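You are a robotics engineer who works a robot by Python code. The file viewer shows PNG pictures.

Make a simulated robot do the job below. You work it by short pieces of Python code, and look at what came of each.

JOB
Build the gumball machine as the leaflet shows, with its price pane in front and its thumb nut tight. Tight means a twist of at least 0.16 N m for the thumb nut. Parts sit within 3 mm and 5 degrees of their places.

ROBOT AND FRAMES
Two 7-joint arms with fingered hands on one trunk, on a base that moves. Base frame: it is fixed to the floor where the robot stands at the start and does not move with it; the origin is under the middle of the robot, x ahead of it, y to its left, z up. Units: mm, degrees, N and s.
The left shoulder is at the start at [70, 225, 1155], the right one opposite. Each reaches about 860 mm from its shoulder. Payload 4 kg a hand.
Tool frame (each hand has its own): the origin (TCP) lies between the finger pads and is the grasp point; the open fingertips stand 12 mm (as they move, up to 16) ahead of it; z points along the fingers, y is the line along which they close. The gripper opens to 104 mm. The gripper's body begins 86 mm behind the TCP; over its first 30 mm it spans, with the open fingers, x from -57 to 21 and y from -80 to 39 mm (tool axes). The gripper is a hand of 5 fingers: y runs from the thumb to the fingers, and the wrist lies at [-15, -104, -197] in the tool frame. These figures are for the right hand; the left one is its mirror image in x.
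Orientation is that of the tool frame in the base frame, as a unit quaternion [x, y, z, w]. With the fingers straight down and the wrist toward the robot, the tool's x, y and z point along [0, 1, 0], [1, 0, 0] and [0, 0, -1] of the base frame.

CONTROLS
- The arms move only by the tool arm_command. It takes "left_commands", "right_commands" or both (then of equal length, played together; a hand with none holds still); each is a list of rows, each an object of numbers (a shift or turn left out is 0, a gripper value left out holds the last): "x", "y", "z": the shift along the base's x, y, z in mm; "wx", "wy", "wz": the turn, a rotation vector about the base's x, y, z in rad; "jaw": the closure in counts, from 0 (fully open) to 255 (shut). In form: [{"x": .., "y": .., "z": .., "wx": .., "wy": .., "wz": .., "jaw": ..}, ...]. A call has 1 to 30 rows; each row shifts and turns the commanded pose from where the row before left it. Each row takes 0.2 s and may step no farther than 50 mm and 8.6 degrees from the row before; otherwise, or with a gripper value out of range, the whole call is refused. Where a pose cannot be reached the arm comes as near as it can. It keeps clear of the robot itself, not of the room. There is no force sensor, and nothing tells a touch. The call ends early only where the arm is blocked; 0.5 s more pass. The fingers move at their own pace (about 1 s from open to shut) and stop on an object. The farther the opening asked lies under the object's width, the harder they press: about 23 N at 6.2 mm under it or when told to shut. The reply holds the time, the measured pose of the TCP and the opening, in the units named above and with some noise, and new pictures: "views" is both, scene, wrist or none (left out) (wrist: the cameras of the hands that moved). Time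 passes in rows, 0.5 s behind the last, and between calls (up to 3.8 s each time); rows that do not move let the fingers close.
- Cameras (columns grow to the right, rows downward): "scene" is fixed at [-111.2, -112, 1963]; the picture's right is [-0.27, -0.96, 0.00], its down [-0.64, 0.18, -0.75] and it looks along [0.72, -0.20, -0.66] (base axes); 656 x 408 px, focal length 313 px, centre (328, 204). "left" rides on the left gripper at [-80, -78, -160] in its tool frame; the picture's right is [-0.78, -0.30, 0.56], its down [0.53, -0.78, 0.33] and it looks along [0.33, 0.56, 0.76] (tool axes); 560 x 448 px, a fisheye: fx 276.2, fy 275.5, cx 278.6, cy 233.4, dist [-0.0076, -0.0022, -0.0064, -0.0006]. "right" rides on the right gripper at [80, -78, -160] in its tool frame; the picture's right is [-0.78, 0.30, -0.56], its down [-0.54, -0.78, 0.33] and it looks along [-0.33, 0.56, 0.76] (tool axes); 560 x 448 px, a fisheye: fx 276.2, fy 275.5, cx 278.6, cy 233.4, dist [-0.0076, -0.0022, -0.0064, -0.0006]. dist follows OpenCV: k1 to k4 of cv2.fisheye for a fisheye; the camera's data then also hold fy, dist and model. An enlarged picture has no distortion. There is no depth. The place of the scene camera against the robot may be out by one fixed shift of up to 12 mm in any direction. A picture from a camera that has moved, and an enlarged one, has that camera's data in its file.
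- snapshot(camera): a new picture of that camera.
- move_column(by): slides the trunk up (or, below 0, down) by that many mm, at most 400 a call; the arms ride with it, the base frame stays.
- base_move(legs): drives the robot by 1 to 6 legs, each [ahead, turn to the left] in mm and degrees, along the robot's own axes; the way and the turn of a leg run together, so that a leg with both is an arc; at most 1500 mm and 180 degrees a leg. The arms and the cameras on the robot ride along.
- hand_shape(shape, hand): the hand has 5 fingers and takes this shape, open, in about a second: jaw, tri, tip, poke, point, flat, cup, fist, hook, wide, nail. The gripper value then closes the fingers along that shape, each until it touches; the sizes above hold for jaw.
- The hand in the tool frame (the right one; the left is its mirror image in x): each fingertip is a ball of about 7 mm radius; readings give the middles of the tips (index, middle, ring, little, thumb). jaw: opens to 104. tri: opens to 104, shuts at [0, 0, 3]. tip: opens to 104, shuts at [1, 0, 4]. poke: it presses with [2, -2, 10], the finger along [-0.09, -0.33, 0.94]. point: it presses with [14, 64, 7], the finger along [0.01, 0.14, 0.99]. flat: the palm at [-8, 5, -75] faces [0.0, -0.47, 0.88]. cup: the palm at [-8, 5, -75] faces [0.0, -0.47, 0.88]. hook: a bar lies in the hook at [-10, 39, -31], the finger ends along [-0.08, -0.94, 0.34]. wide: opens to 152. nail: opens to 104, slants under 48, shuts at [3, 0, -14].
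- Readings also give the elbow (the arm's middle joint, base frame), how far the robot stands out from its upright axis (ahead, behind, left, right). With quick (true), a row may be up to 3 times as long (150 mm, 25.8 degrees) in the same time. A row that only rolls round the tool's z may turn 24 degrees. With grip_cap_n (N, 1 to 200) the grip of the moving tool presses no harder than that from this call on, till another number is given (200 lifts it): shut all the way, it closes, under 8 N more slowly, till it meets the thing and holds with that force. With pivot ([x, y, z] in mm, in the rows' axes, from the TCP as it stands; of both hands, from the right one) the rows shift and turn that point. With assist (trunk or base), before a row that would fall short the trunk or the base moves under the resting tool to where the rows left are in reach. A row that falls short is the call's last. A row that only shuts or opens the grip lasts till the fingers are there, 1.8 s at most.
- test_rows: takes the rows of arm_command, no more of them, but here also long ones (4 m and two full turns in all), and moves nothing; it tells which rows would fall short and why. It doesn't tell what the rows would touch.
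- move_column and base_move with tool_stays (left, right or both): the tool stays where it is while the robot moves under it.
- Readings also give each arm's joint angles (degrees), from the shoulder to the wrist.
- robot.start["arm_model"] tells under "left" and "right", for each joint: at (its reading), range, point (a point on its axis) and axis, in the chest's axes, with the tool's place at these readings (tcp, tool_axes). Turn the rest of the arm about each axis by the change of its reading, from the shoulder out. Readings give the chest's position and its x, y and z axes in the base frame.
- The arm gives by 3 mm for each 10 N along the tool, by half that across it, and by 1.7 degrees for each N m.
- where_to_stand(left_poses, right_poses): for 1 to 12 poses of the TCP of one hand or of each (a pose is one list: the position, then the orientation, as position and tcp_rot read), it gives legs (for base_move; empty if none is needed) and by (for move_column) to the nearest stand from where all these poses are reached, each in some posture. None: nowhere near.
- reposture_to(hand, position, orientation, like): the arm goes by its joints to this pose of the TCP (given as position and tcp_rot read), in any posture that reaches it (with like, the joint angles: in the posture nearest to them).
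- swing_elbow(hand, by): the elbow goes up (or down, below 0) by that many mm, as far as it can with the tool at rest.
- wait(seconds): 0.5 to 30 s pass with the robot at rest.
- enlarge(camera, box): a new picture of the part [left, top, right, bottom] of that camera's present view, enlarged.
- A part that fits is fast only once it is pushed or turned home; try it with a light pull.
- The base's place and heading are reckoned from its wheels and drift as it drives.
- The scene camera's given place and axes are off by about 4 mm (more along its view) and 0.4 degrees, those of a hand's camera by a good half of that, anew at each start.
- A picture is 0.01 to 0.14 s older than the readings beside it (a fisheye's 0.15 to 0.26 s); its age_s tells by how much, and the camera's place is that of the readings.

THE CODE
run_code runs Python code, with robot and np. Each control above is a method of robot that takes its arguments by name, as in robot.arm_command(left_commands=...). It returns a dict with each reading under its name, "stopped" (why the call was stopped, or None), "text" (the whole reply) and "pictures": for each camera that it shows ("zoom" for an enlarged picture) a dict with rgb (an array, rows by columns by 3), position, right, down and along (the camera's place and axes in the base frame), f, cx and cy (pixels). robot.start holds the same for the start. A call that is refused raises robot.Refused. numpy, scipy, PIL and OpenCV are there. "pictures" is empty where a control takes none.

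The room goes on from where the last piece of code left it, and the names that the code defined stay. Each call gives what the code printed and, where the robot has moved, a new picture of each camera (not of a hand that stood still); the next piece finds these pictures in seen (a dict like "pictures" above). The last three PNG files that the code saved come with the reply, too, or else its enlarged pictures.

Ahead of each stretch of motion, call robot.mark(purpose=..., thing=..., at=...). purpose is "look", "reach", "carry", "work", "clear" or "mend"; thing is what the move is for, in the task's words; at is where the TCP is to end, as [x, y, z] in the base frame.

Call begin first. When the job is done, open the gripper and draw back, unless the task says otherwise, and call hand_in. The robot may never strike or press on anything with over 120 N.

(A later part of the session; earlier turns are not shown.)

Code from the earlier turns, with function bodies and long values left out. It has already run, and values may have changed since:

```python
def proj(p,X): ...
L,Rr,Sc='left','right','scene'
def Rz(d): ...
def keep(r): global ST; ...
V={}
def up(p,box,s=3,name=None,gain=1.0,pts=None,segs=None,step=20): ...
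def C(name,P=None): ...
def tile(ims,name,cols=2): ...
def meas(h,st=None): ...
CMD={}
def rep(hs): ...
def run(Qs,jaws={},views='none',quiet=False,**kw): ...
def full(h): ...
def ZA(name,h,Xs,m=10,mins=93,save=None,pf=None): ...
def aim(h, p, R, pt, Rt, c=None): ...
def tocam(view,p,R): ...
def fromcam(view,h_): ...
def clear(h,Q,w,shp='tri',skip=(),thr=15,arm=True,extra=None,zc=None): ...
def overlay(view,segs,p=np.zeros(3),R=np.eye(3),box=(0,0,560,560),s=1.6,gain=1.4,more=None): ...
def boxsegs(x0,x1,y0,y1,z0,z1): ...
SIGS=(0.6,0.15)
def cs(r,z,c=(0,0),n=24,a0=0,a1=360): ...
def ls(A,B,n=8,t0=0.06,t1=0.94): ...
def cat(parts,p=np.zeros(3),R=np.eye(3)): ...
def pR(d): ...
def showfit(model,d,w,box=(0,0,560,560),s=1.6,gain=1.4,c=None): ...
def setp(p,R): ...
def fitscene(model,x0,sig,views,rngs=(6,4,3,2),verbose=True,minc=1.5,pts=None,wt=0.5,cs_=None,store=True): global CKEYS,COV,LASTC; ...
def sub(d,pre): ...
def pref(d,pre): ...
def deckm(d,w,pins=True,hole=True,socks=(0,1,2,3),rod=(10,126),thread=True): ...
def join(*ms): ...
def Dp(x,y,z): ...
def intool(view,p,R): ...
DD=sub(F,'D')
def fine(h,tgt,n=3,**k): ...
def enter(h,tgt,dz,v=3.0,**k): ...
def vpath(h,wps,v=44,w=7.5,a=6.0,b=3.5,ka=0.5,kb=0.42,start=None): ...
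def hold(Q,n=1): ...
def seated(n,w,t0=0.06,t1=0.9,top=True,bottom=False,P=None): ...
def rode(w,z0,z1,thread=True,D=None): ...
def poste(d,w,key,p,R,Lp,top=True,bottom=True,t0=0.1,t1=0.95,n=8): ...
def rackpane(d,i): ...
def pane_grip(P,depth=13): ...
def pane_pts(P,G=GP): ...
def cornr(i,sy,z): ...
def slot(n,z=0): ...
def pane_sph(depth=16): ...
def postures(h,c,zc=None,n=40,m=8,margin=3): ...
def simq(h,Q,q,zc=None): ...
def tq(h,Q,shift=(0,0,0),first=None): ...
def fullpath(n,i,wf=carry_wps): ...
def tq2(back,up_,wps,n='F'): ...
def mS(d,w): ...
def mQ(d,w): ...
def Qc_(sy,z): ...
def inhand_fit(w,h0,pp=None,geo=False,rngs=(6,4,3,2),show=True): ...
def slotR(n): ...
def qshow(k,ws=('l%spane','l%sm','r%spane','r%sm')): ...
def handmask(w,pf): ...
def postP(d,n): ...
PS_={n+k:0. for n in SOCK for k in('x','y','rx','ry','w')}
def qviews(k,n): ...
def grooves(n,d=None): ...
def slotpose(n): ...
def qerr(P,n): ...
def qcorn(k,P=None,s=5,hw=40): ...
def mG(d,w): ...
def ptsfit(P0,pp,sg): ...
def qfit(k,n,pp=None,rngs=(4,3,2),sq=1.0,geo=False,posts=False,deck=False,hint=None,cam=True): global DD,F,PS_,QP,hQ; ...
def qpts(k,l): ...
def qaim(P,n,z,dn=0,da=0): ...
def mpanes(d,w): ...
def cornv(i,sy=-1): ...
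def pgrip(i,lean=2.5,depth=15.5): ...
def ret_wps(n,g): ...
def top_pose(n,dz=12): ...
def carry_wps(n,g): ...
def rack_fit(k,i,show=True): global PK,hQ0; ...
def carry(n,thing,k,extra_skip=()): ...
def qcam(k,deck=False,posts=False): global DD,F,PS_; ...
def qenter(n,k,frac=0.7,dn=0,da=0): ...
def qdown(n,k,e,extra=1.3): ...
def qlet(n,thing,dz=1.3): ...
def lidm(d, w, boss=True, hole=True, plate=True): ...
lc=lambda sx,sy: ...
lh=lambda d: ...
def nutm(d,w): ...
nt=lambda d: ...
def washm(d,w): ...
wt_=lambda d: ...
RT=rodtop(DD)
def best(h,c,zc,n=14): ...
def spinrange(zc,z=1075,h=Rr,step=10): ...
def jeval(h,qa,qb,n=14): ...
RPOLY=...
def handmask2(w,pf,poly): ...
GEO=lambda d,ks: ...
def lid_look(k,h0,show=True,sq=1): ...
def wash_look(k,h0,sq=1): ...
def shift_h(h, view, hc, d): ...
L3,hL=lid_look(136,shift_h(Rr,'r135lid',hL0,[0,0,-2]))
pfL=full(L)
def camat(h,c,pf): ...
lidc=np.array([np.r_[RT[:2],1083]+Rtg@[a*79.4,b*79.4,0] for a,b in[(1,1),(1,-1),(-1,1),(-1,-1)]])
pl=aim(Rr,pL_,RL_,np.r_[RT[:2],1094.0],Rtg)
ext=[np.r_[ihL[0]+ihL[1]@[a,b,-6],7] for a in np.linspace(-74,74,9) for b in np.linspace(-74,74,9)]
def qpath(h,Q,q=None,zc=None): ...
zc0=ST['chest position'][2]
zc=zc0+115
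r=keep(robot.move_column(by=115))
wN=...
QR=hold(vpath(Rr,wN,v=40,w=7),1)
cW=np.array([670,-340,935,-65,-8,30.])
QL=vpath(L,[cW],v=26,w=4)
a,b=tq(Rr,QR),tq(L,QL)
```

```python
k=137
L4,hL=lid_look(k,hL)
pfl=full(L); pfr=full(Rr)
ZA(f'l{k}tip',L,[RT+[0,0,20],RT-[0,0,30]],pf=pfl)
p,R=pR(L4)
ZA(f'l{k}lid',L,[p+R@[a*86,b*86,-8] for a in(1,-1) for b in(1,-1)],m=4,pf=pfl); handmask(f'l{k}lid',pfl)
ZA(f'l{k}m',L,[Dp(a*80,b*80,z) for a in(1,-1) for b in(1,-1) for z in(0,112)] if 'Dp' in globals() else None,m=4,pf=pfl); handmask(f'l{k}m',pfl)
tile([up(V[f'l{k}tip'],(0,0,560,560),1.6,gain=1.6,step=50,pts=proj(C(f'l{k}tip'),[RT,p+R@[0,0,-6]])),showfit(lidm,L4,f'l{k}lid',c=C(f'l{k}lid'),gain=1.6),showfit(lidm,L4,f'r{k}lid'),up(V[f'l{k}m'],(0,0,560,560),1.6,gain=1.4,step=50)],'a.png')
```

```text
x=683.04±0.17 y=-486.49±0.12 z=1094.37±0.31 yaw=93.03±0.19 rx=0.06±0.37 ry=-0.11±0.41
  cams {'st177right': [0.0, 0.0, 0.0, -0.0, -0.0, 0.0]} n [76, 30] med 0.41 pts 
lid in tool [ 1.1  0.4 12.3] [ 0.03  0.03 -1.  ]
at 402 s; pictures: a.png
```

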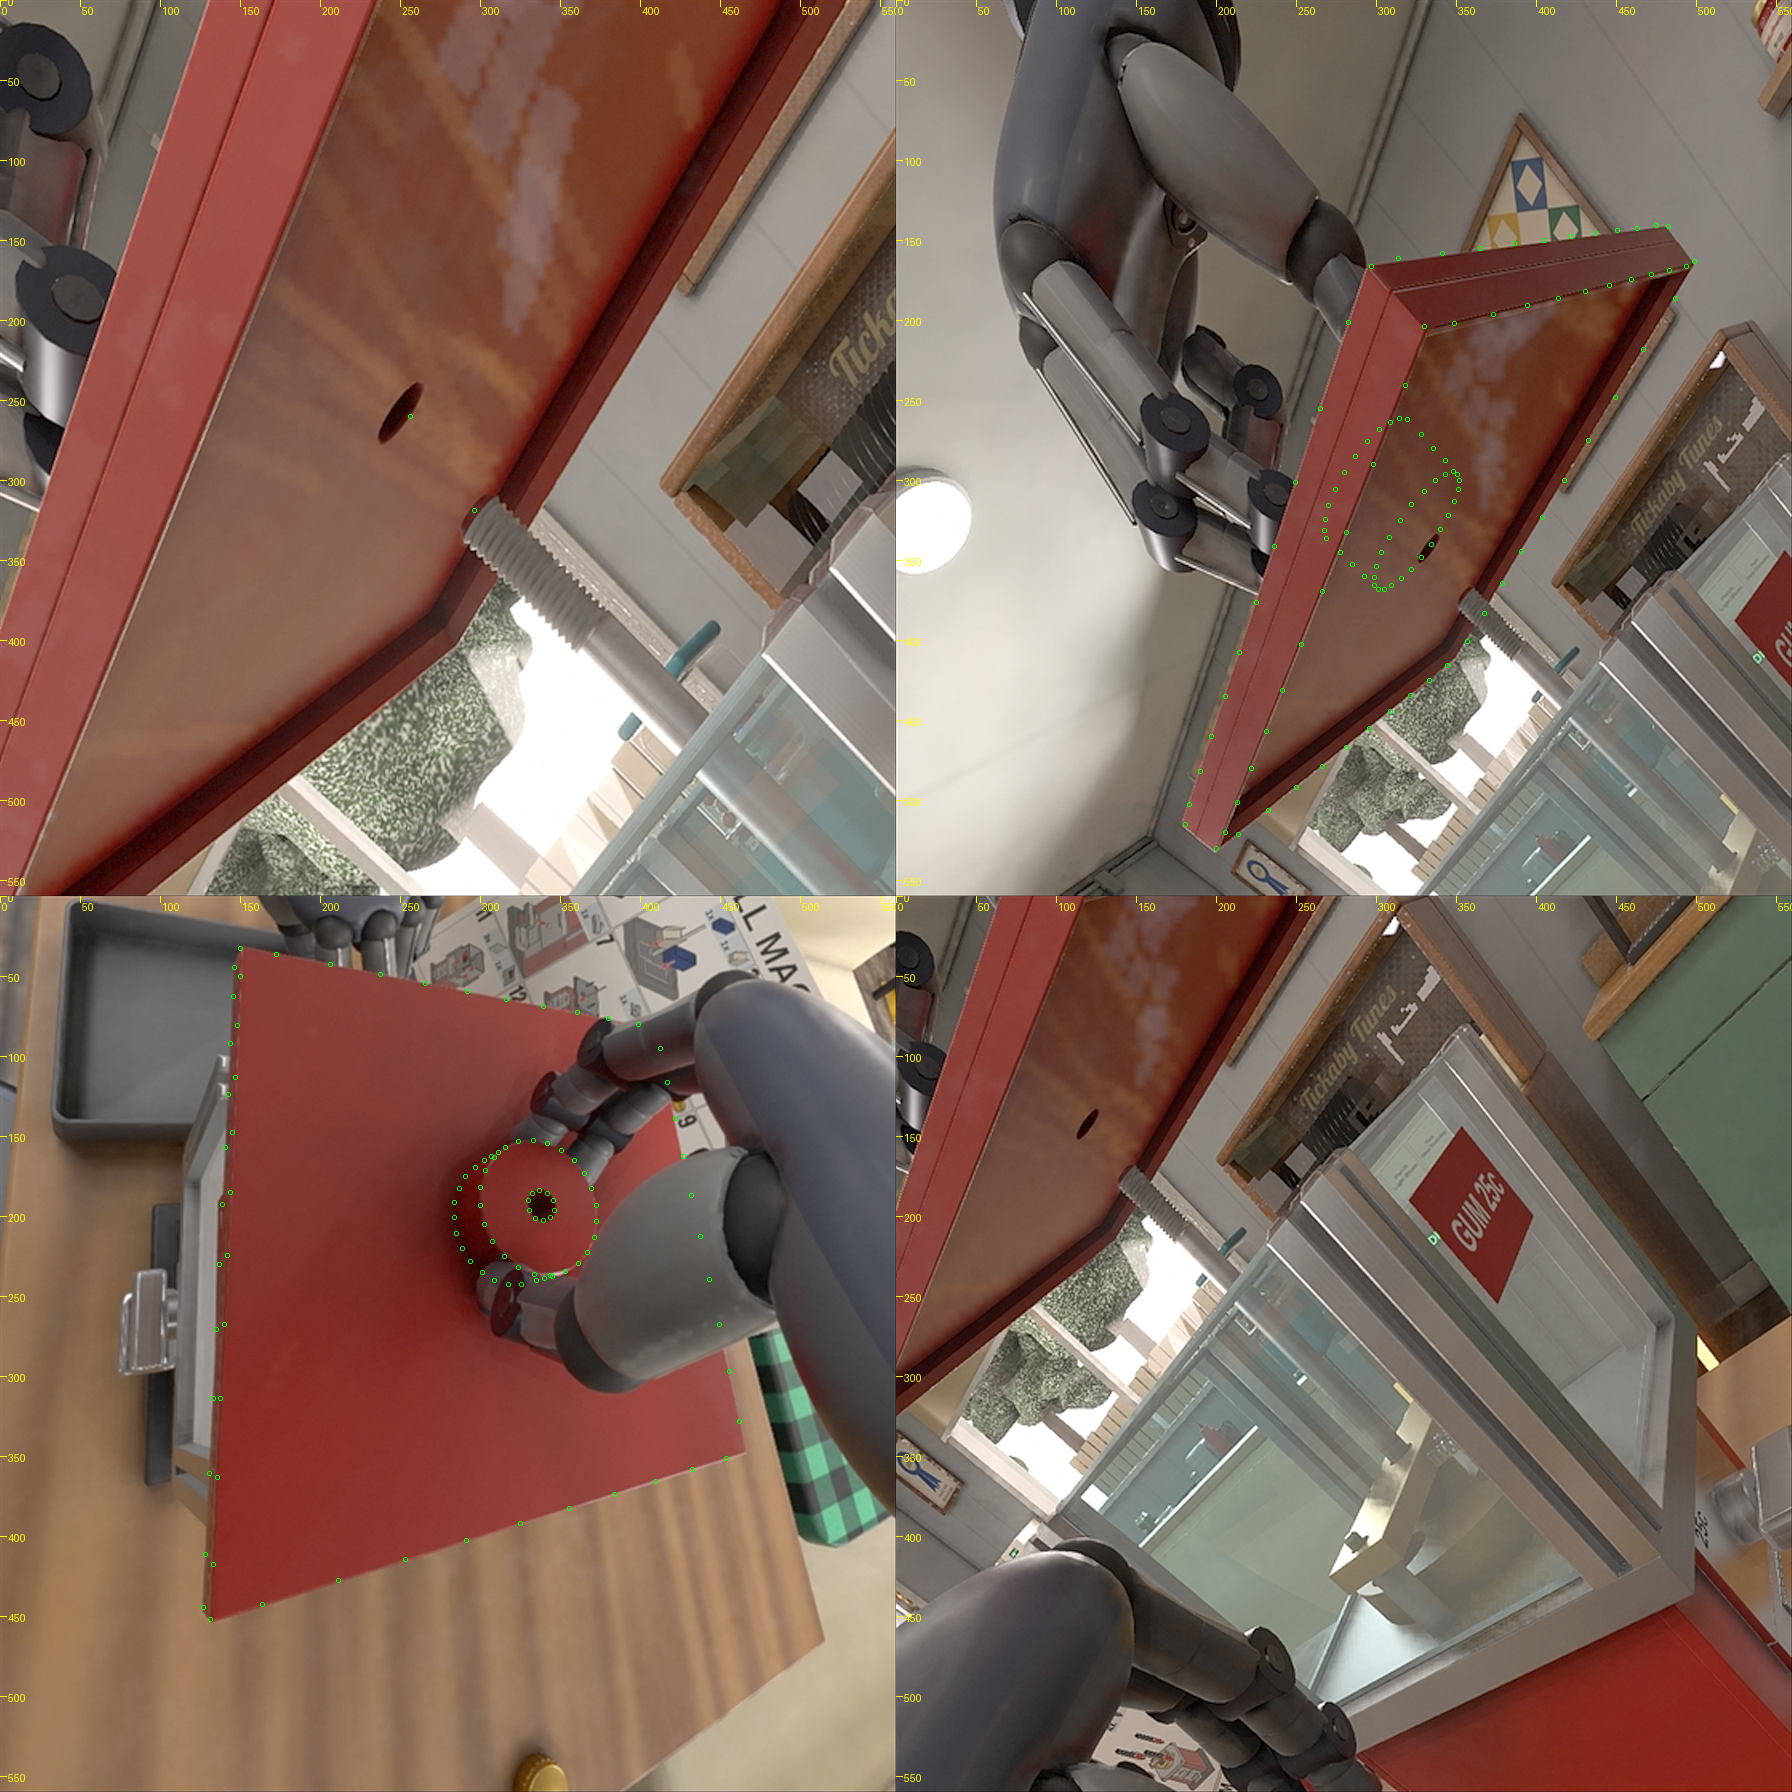

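```python
print(SIGS)
ZA(f'r{k}deck',Rr,[Dp(-80,b*85,z) for b in(1,-1) for z in(-140,100)],m=6,pf=pfr); handmask2(f'r{k}deck',pfr,RPOLY)
tile([overlay(f'r{k}deck',boxsegs(-74.8,74.8,-74.8,74.8,-13.5,0),*pR(DD)),showfit(mG,{**pref(DD,'D'),**PS_},f'l{k}m',c=C(f'l{k}m'))],'a.png')
```

```text
(0.6, 0.15)
at 402 s; pictures: a.png
```

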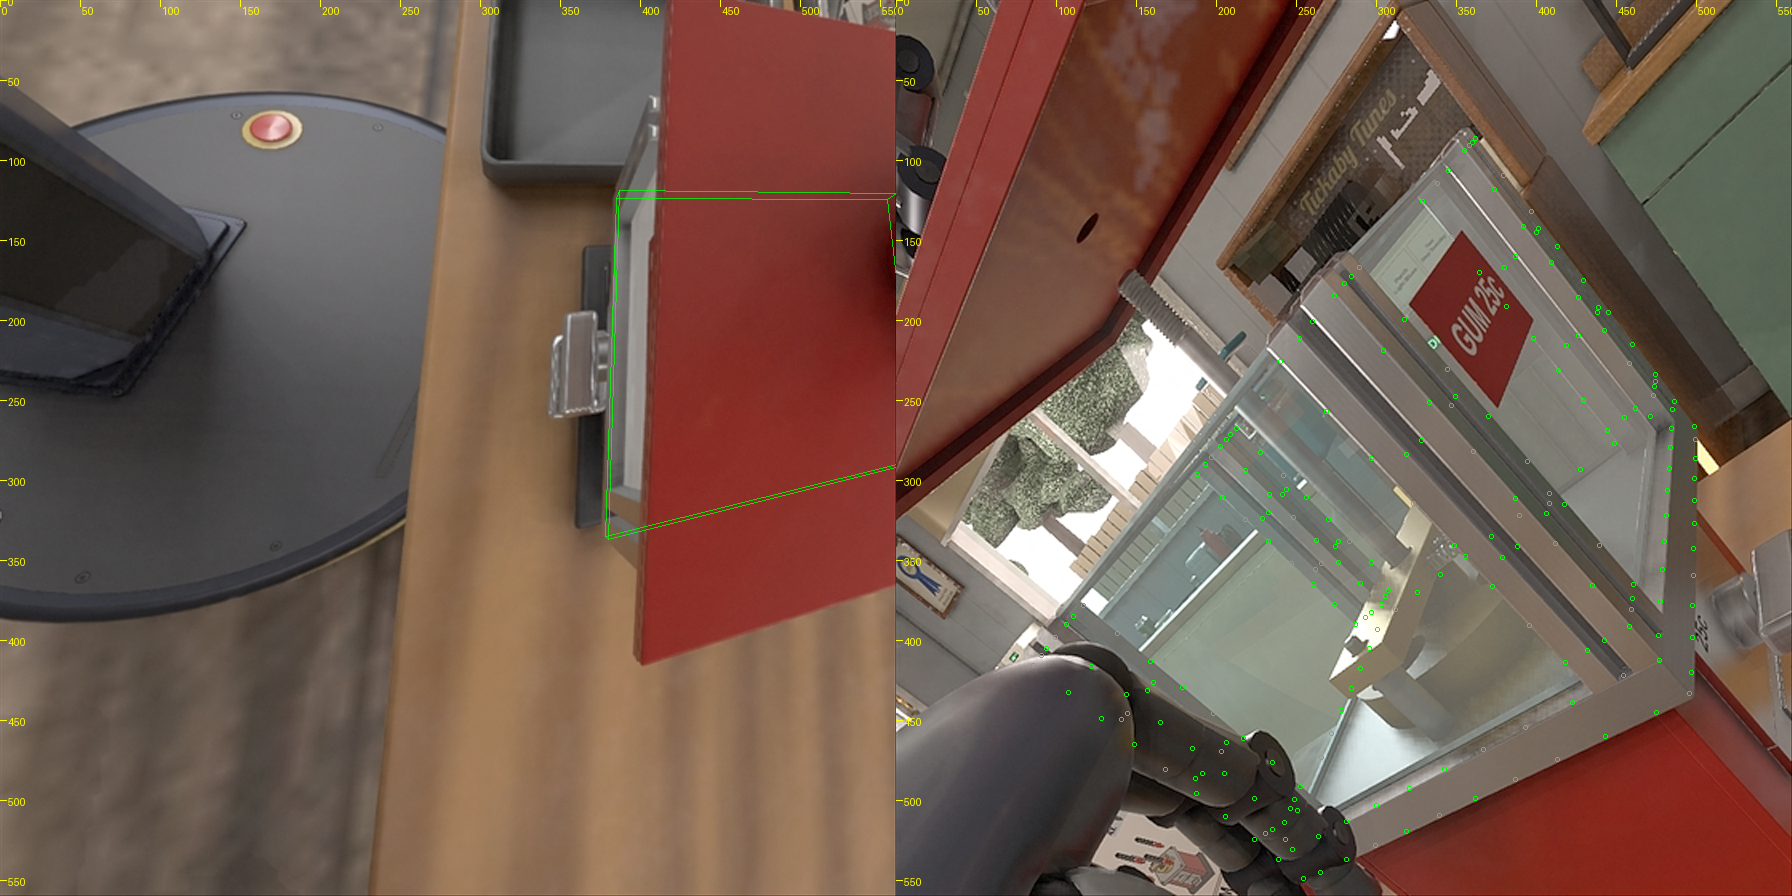

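```python
def lidu(d,w):
    p,R=pR(d); return cat([cs(d['rh'],-d['tp'],n=16)],p,R)
def mLid(d,w):
    D=sub(d,'D'); Ld=sub(d,'K')
    if w[0]=='r' and w.endswith('lid'): return lidm(Ld,w)
    if w.endswith('boss'): return lidm(Ld,w,plate=False)
    if w[0]=='l' and w.endswith('lid'): return lidm(Ld,w,boss=False,hole=False)
    if w.endswith('tip'): return join(lidu(Ld,w),rode(w,*RODZ,D=D)) if TIPH else rode(w,*RODZ,D=D)
    if w[0]=='r' and w.endswith('deck'):
        p,R=pR(D); h=D['h']; return cat([ls(np.array([-h,-h,-D['t']]),np.array([-h,h,-D['t']]),14)],p,R)
    return join(*[seated(n,w,t0=0.04,t1=0.9,P=postP(d,n)) for n in('NL','NR')],deckm(D,w,hole=False,rod=None,thread=False,pins=False,socks=[]))
RODZ=(112,126); TIPH=True
def lidfit(k,L0,pts=None,rngs=(9,6,4,3,2),views=None):
    x0={**pref(DD,'D'),**PS_,**pref(dict(L0,tp=L0.get('tp',6.0)),'K')}
    sg=GEO(x0,dict(Kx=3,Ky=3,Kz=3,Krx=2,Kry=2,Kyaw=3,Ktp=.5,Kh=.15,Kt=.15,Dtx=.3,Dty=.3))
    d=fitscene(mLid,x0,sg,views or [f'r{k}lid',f'r{k}boss',f'l{k}lid',f'l{k}tip',f'l{k}m',f'r{k}deck'],rngs=rngs,pts=pts,cs_=(1.0,0.2),store=True)
    Ld=sub(d,'K'); D=sub(d,'D'); p,R=pR(Ld); tip=pR(D)[0]+pR(D)[1]@[D['tx'],D['ty'],D['tz']]
    print('hole - tip',(p+R@[0,0,-Ld['tp']]-tip).round(2),'yaw off',round(Ld['yaw']-90-D['yaw'],2),'tip',tip.round(2)); return d,Ld,tip
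hole_=lambda d:pR(sub(d,'K'))[0]+pR(sub(d,'K'))[1]@[0,0,-d['Ktp']]
d,L5,tip=lidfit(k,L4,pts=[(f'l{k}tip',hole_,(250.5,258))],rngs=(0,9,6,4,3,2))
tile([showfit(mLid,d,w) for w in[f'l{k}tip',f'l{k}lid',f'l{k}m',f'r{k}deck']],'a.png')
```

```text
Dtx=0.32±0.24 Dty=-0.59±0.28 Kx=683.63±0.44 Ky=-486.51±0.69 Kz=1095.04±0.49 Kyaw=93.06±0.17 Kh=79.35±0.13 Kt=12.05±0.13 Krx=-0.04±0.17 Kry=-0.35±0.16 Ktp=5.21±0.21
  cams {'st177right': [0.51, -0.07, -0.01, -0.02, -0.07, 0.07], 'st177left': [-0.36, -0.21, 0.71, -0.08, 0.06, -0.09]} n [71, 30, 55, 32, 106, 7] med 0.31 pts [0.5 0.5]
hole - tip [-1.5  -2.3  15.26] yaw off -1.9 tip [ 685.17 -484.21 1074.57]
at 402 s; pictures: a.png
```

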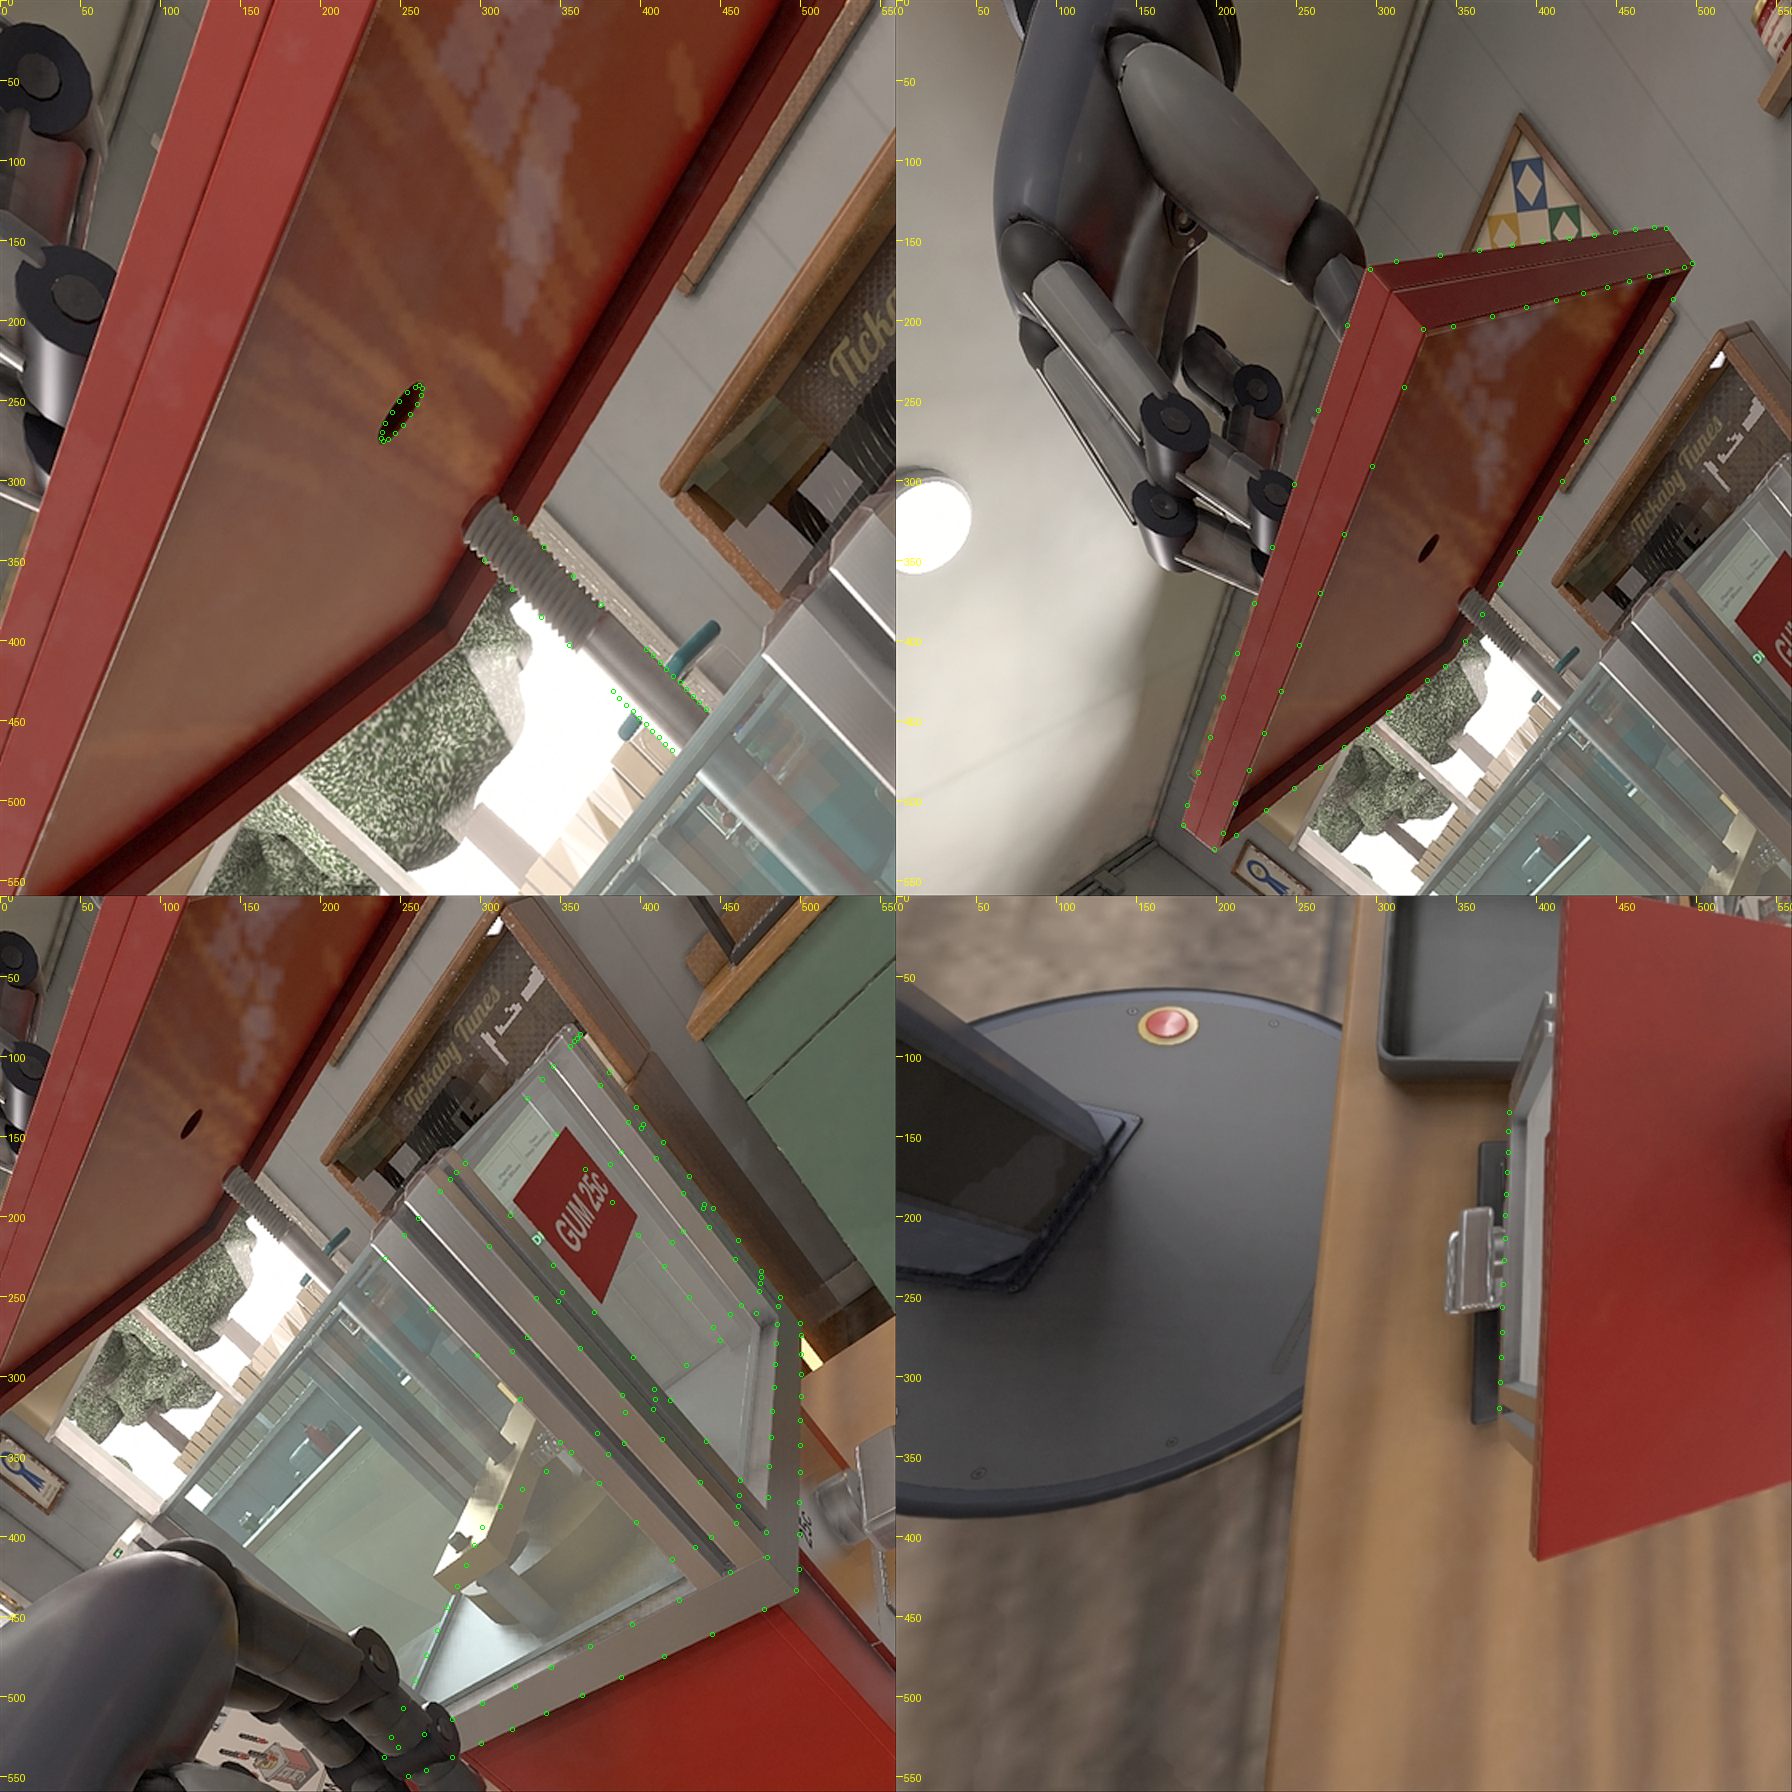

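```python
tg=aim(Rr,*pR(L5),np.r_[tip[:2],tip[2]+L5['tp']+3.5],Rz(DD['yaw']+90)); print((tg-CMD[Rr]).round(2))
hL=tocam(f'r{k}lid',*pR(L5))
fine(Rr,tg,n=3)
def lidviews(k,L0):
    pfl=full(L); pfr=full(Rr); V['tmp']=pfr; p,R=fromcam('tmp',hL)
    w=f'r{k}lid'; ZA(w,Rr,[p+R@[a*88,b*88,0] for a in(1,-1) for b in(1,-1)],m=4,pf=pfr); handmask2(w,pfr,RPOLY)
    w=f'r{k}boss'; ZA(w,Rr,[p+R@[a*36,b*36,8] for a in(1,-1) for b in(1,-1)],m=4,pf=pfr); handmask2(w,pfr,RPOLY)
    w=f'r{k}deck'; ZA(w,Rr,[Dp(-80,b*85,z) for b in(1,-1) for z in(-140,100)],m=6,pf=pfr); handmask2(w,pfr,RPOLY)
    ZA(f'l{k}tip',L,[np.r_[RT[:2],p[2]+5],np.r_[RT[:2],p[2]-45]],pf=pfl)
    w=f'l{k}lid'; ZA(w,L,[p+R@[a*86,b*86,-8] for a in(1,-1) for b in(1,-1)],m=4,pf=pfl); handmask(w,pfl)
    w=f'l{k}m'; ZA(w,L,[Dp(a*80,b*80,z) for a in(1,-1) for b in(1,-1) for z in(0,112)],m=4,pf=pfl); handmask(w,pfl)
    return dict(L0,**setp(p,R))
k=138; L6=lidviews(k,L5); d,L6,tip=lidfit(k,L6)
tile([showfit(mLid,d,f'l{k}tip'),up(V[f'l{k}tip'],(170,170,390,390),4.07,gain=1.5,step=20),showfit(mLid,d,f'l{k}lid'),showfit(mLid,d,f'r{k}lid')],'a.png')
```

```text
[  1.62   2.28 -11.76   1.89   0.33  -0.11]
right at [ 686.7 -488.6 1096.1   66.2    2.3    1.3] err [ 1.8 -4.2  0.4 -0.6  0.3 -0.4] w 29.2 q [ 32.  34. -48. 123.  62. -77. -14.] elb [ 463. -806. 1180.] zc 1411.4
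Dtx=0.29±0.24 Dty=-0.60±0.28 Kx=684.98±0.40 Ky=-484.39±0.71 Kz=1084.10±0.48 Kyaw=94.39±0.16 Kh=79.28±0.13 Kt=11.99±0.13 Krx=0.66±0.16 Kry=0.70±0.16 Ktp=5.02±0.21
  cams {'st178right': [0.16, -0.46, -0.78, -0.01, 0.05, 0.02], 'st178left': [-0.23, -0.46, 1.06, -0.07, 0.03, -0.11]} n [69, 29, 57, 34, 109, 11] med 0.3 pts 
hole - tip [-0.23 -0.11  4.52] yaw off -0.57 tip [ 685.14 -484.22 1074.57]
at 403 s; pictures: scene, right, a.png
```

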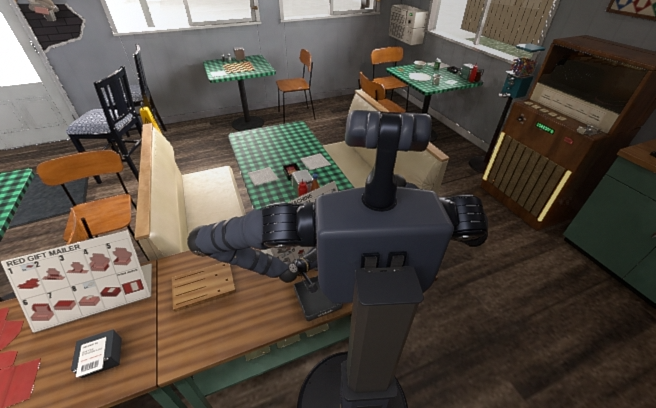

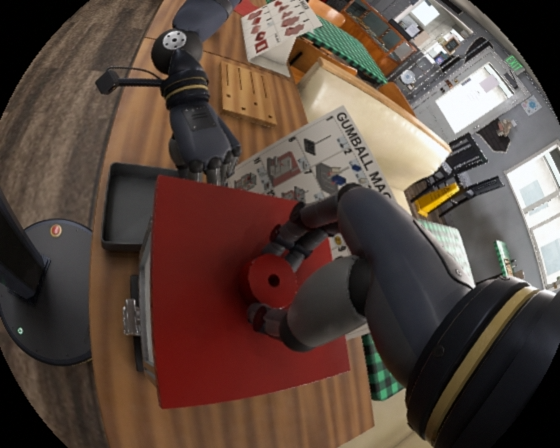

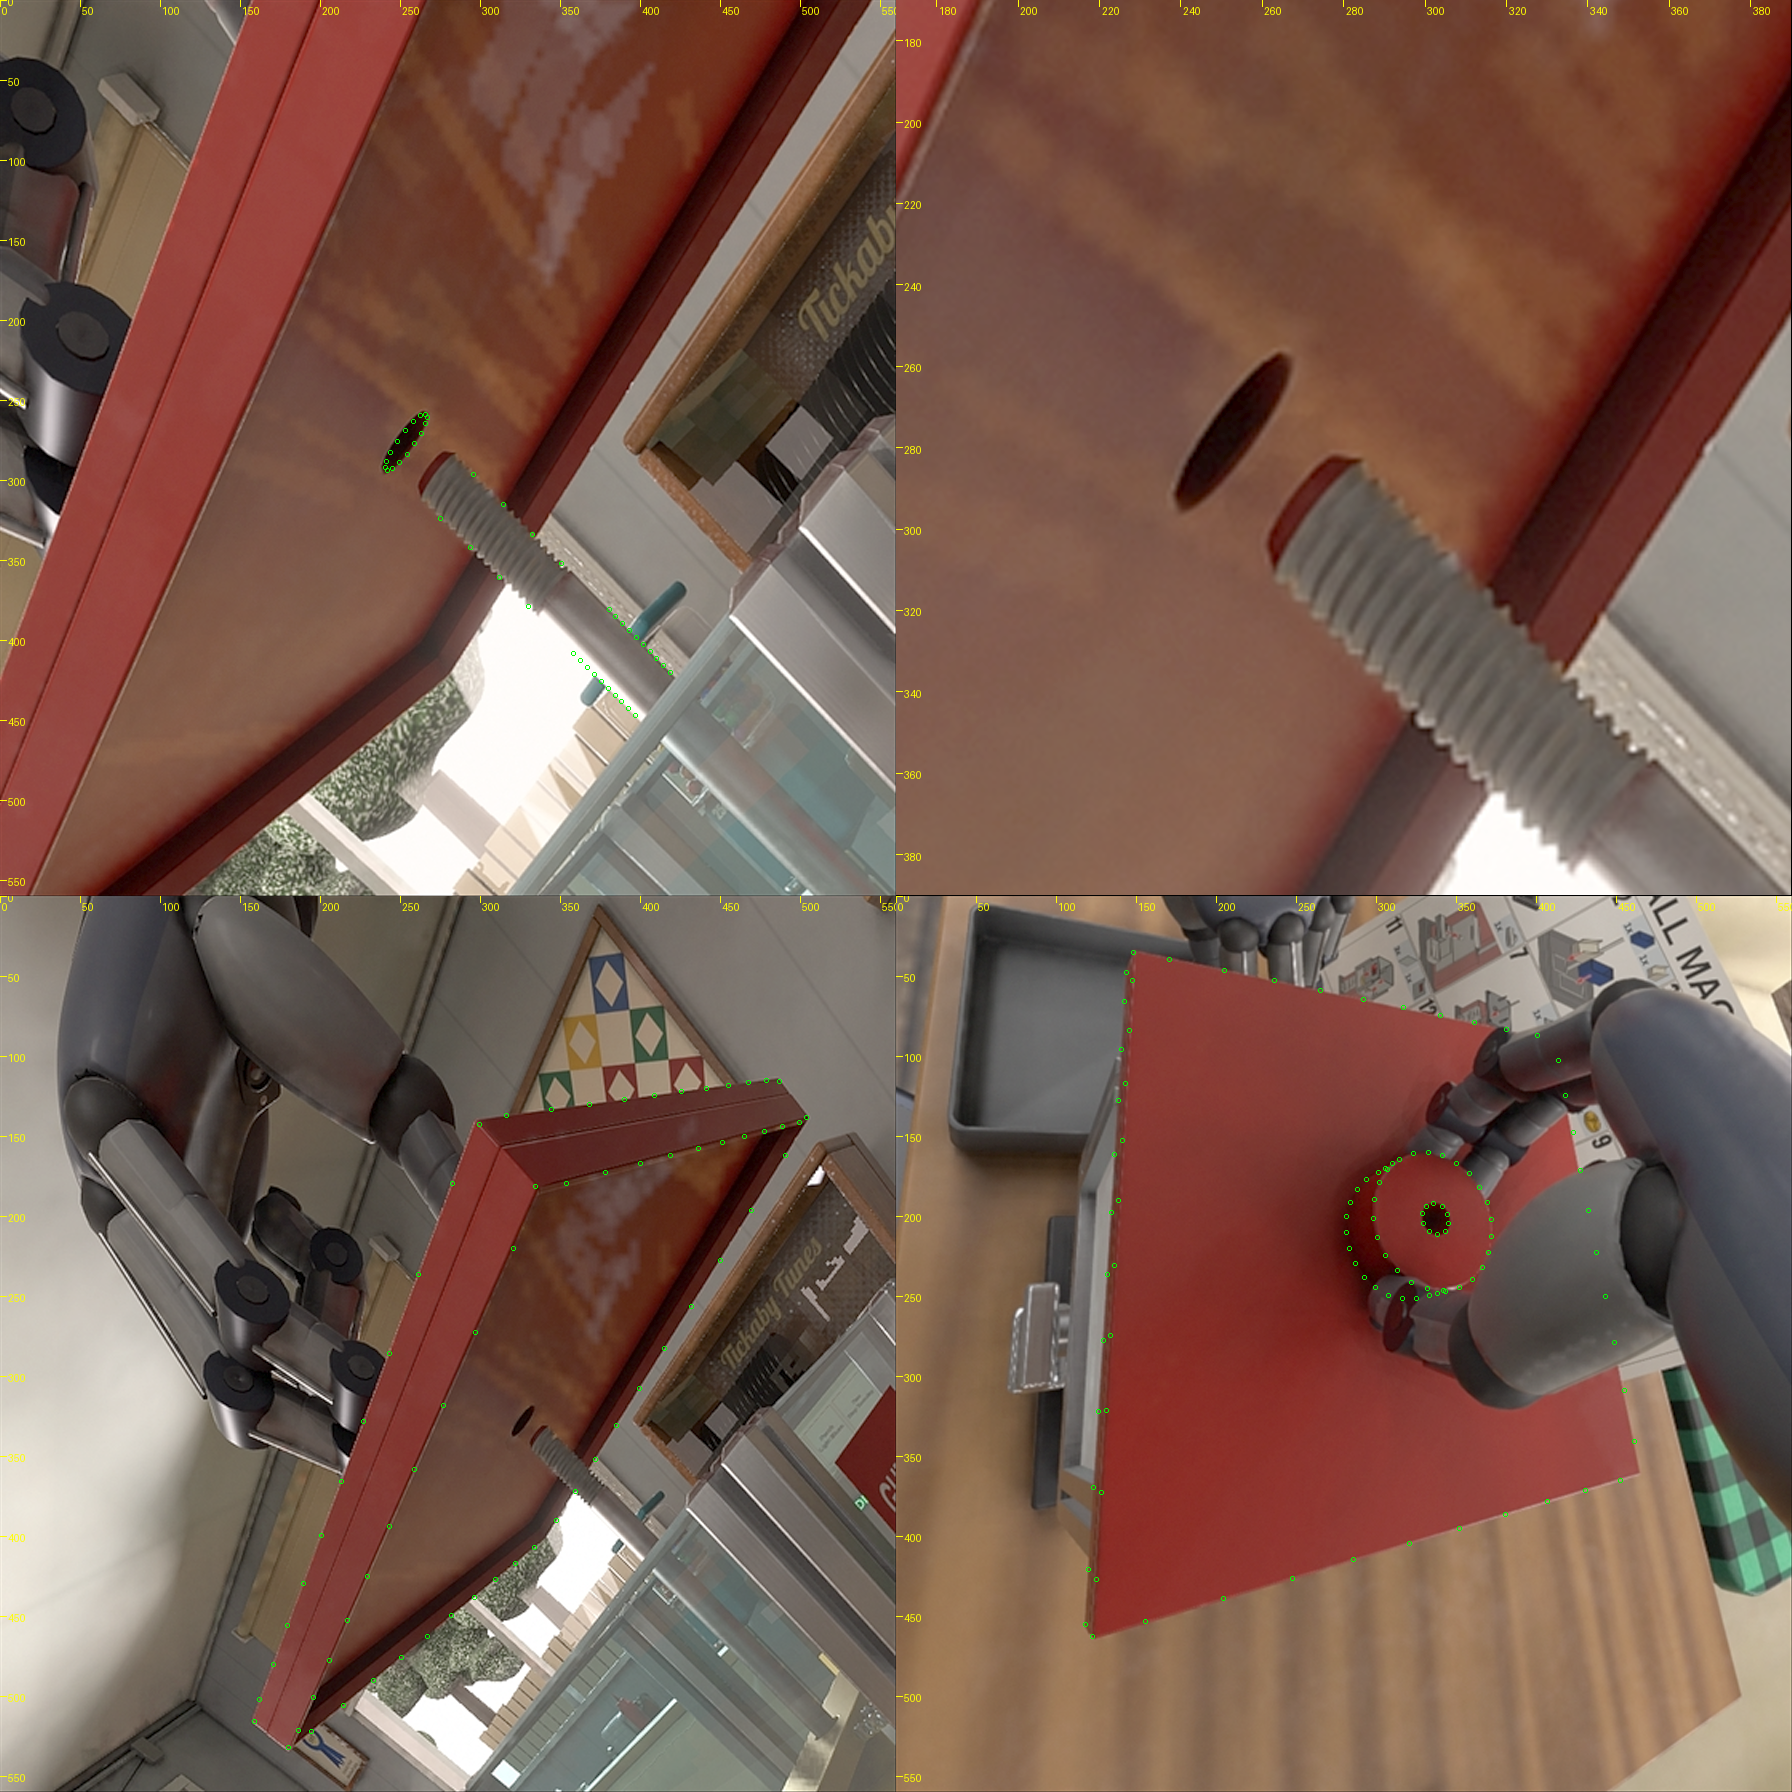

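```python
hL=tocam(f'r{k}lid',*pR(L6))
tg=aim(Rr,*pR(L6),np.r_[tip[:2],L6['z']-1.5],pR(dict(L6,rx=L6['rx']*.5,ry=L6['ry']*.5,yaw=DD['yaw']+90-0.1))[1]); print((tg-CMD[Rr]).round(2))
enter(Rr,tg,9.5,v=3.0)
k=139; L7=lidviews(k,L6); TIPH=False; d,L7,tip=lidfit(k,L7)
print('in tool',intool(f'r{k}lid',*pR(L7))[0].round(1),intool(f'r{k-1}lid',*pR(L6))[0].round(1))
tile([showfit(mLid,d,f'l{k}tip'),showfit(mLid,d,f'l{k}lid')],'a.png')
```

```text
[ 0.09  0.23 -1.5   0.49 -0.45 -0.16]
right at [ 685.7 -486.2 1085.4   66.7    1.8    1.4] err [ 0.7 -2.   0.7 -0.6  0.3 -0.1] w 29.3 q [ 31.  34. -48. 122.  62. -75. -16.] elb [ 460. -808. 1179.] zc 1411.4
Dtx=0.35±0.24 Dty=-0.57±0.28 Kx=684.65±0.43 Ky=-484.44±0.73 Kz=1072.52±0.45 Kyaw=94.84±0.16 Kh=79.27±0.13 Kt=11.94±0.12 Krx=0.41±0.16 Kry=0.15±0.15 Ktp=5.02±0.50
  cams {'st179right': [-0.07, 0.23, 0.32, 0.03, -0.01, 0.03], 'st179left': [-0.35, -0.28, 0.48, -0.07, 0.08, -0.09]} n [71, 34, 59, 18, 113, 7] med 0.31 pts 
hole - tip [-0.57 -0.22 -7.06] yaw off -0.13 tip [ 685.2  -484.18 1074.57]
in tool [ 1.2  0.1 12.1] [ 1.2  0.1 11.8]
at 405 s; pictures: scene, right, a.png
```

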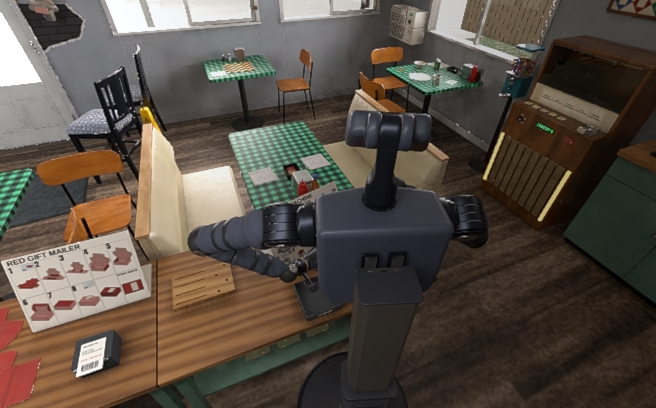

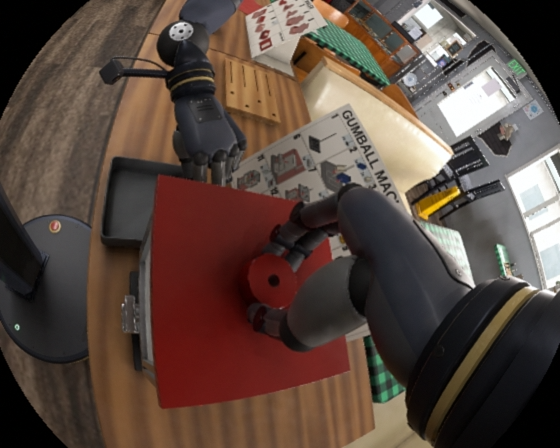

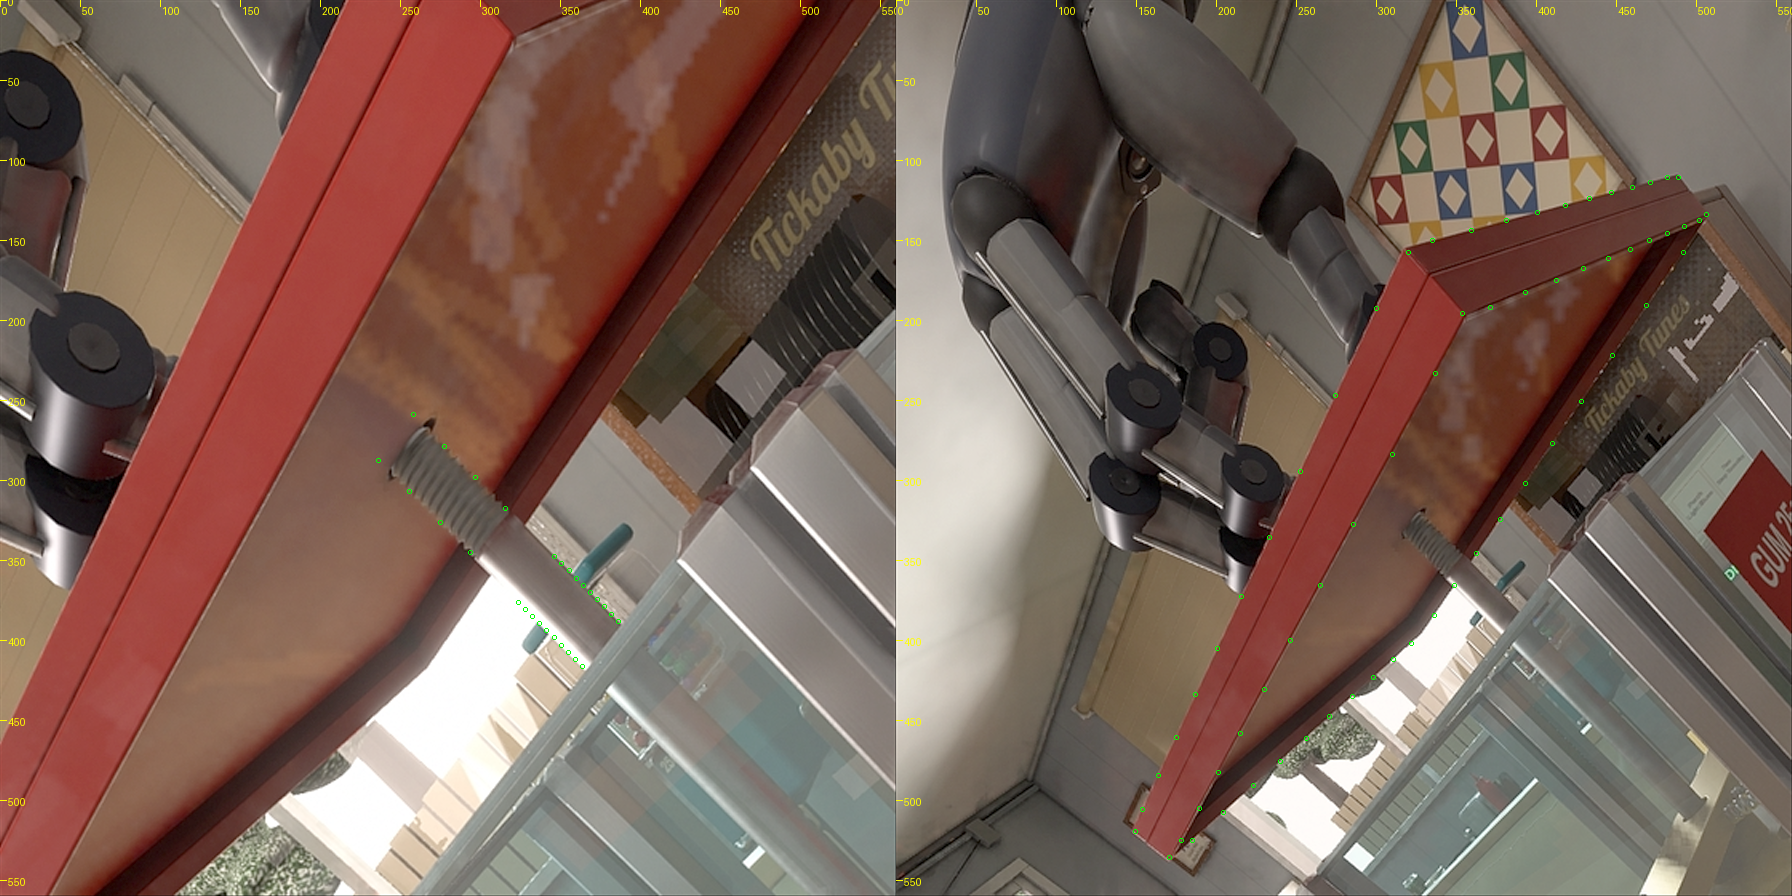

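```python
hL=tocam(f'r{k}lid',*pR(L7))
tg=aim(Rr,*pR(L7),np.r_[tip[0]-0.1,tip[1],1044.6],pR(dict(L7,rx=L7['rx']*.4,ry=L7['ry']*.4,yaw=DD['yaw']+90))[1]); print((tg-CMD[Rr]).round(2))
run({Rr:hold(vpath(Rr,[tg],v=7,a=4,b=3),1)})
k=140; L8=lidviews(k,L7); d,L8,tip=lidfit(k,L8,views=[f'r{k}lid',f'r{k}boss',f'l{k}lid',f'l{k}m',f'r{k}deck'])
print('in tool',intool(f'r{k}lid',*pR(L8))[0].round(1))
pfl=full(L)
for n,(a,b) in dict(NL=(-1,1),NR=(-1,-1),FL=(1,1)).items(): ZA(f'l{k}c{n}',L,[Dp(a*75,b*75,111)],pf=pfl)
tile([showfit(mLid,d,f'l{k}lid')]+[up(V[f'l{k}c{n}'],(0,0,560,560),1.6,gain=1.4,step=50) for n in('NL','NR','FL')],'a.png')
```

```text
[  0.44   0.3  -27.92   0.13  -0.18  -0.19]
right at [ 686.1 -486.1 1057.7   66.8    1.2    1.5] err [ 0.6 -2.2  0.9 -0.6 -0.1  0.2] w 28.1 q [ 28.  34. -50. 120.  59. -72. -19.] elb [ 449. -806. 1171.] zc 1411.4
Dtx=0.15±0.30 Dty=-0.69±0.30 Kx=684.68±0.47 Ky=-483.42±0.80 Kz=1045.02±0.46 Kyaw=95.78±0.18 Kh=79.24±0.13 Kt=11.92±0.13 Krx=0.93±0.17 Kry=0.70±0.16 Ktp=5.02±0.50
  cams {'st180right': [0.73, -0.68, -0.1, -0.08, -0.04, -0.05], 'st180left': [-0.33, -0.1, 0.72, -0.08, 0.07, -0.05]} n [75, 30, 53, 106, 8] med 0.35 pts 
hole - tip [ -0.39   0.99 -34.56] yaw off 0.82 tip [ 685.01 -484.32 1074.57]
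in tool [ 1.2  0.1 12.2]
at 406 s; pictures: scene, right, a.png
```

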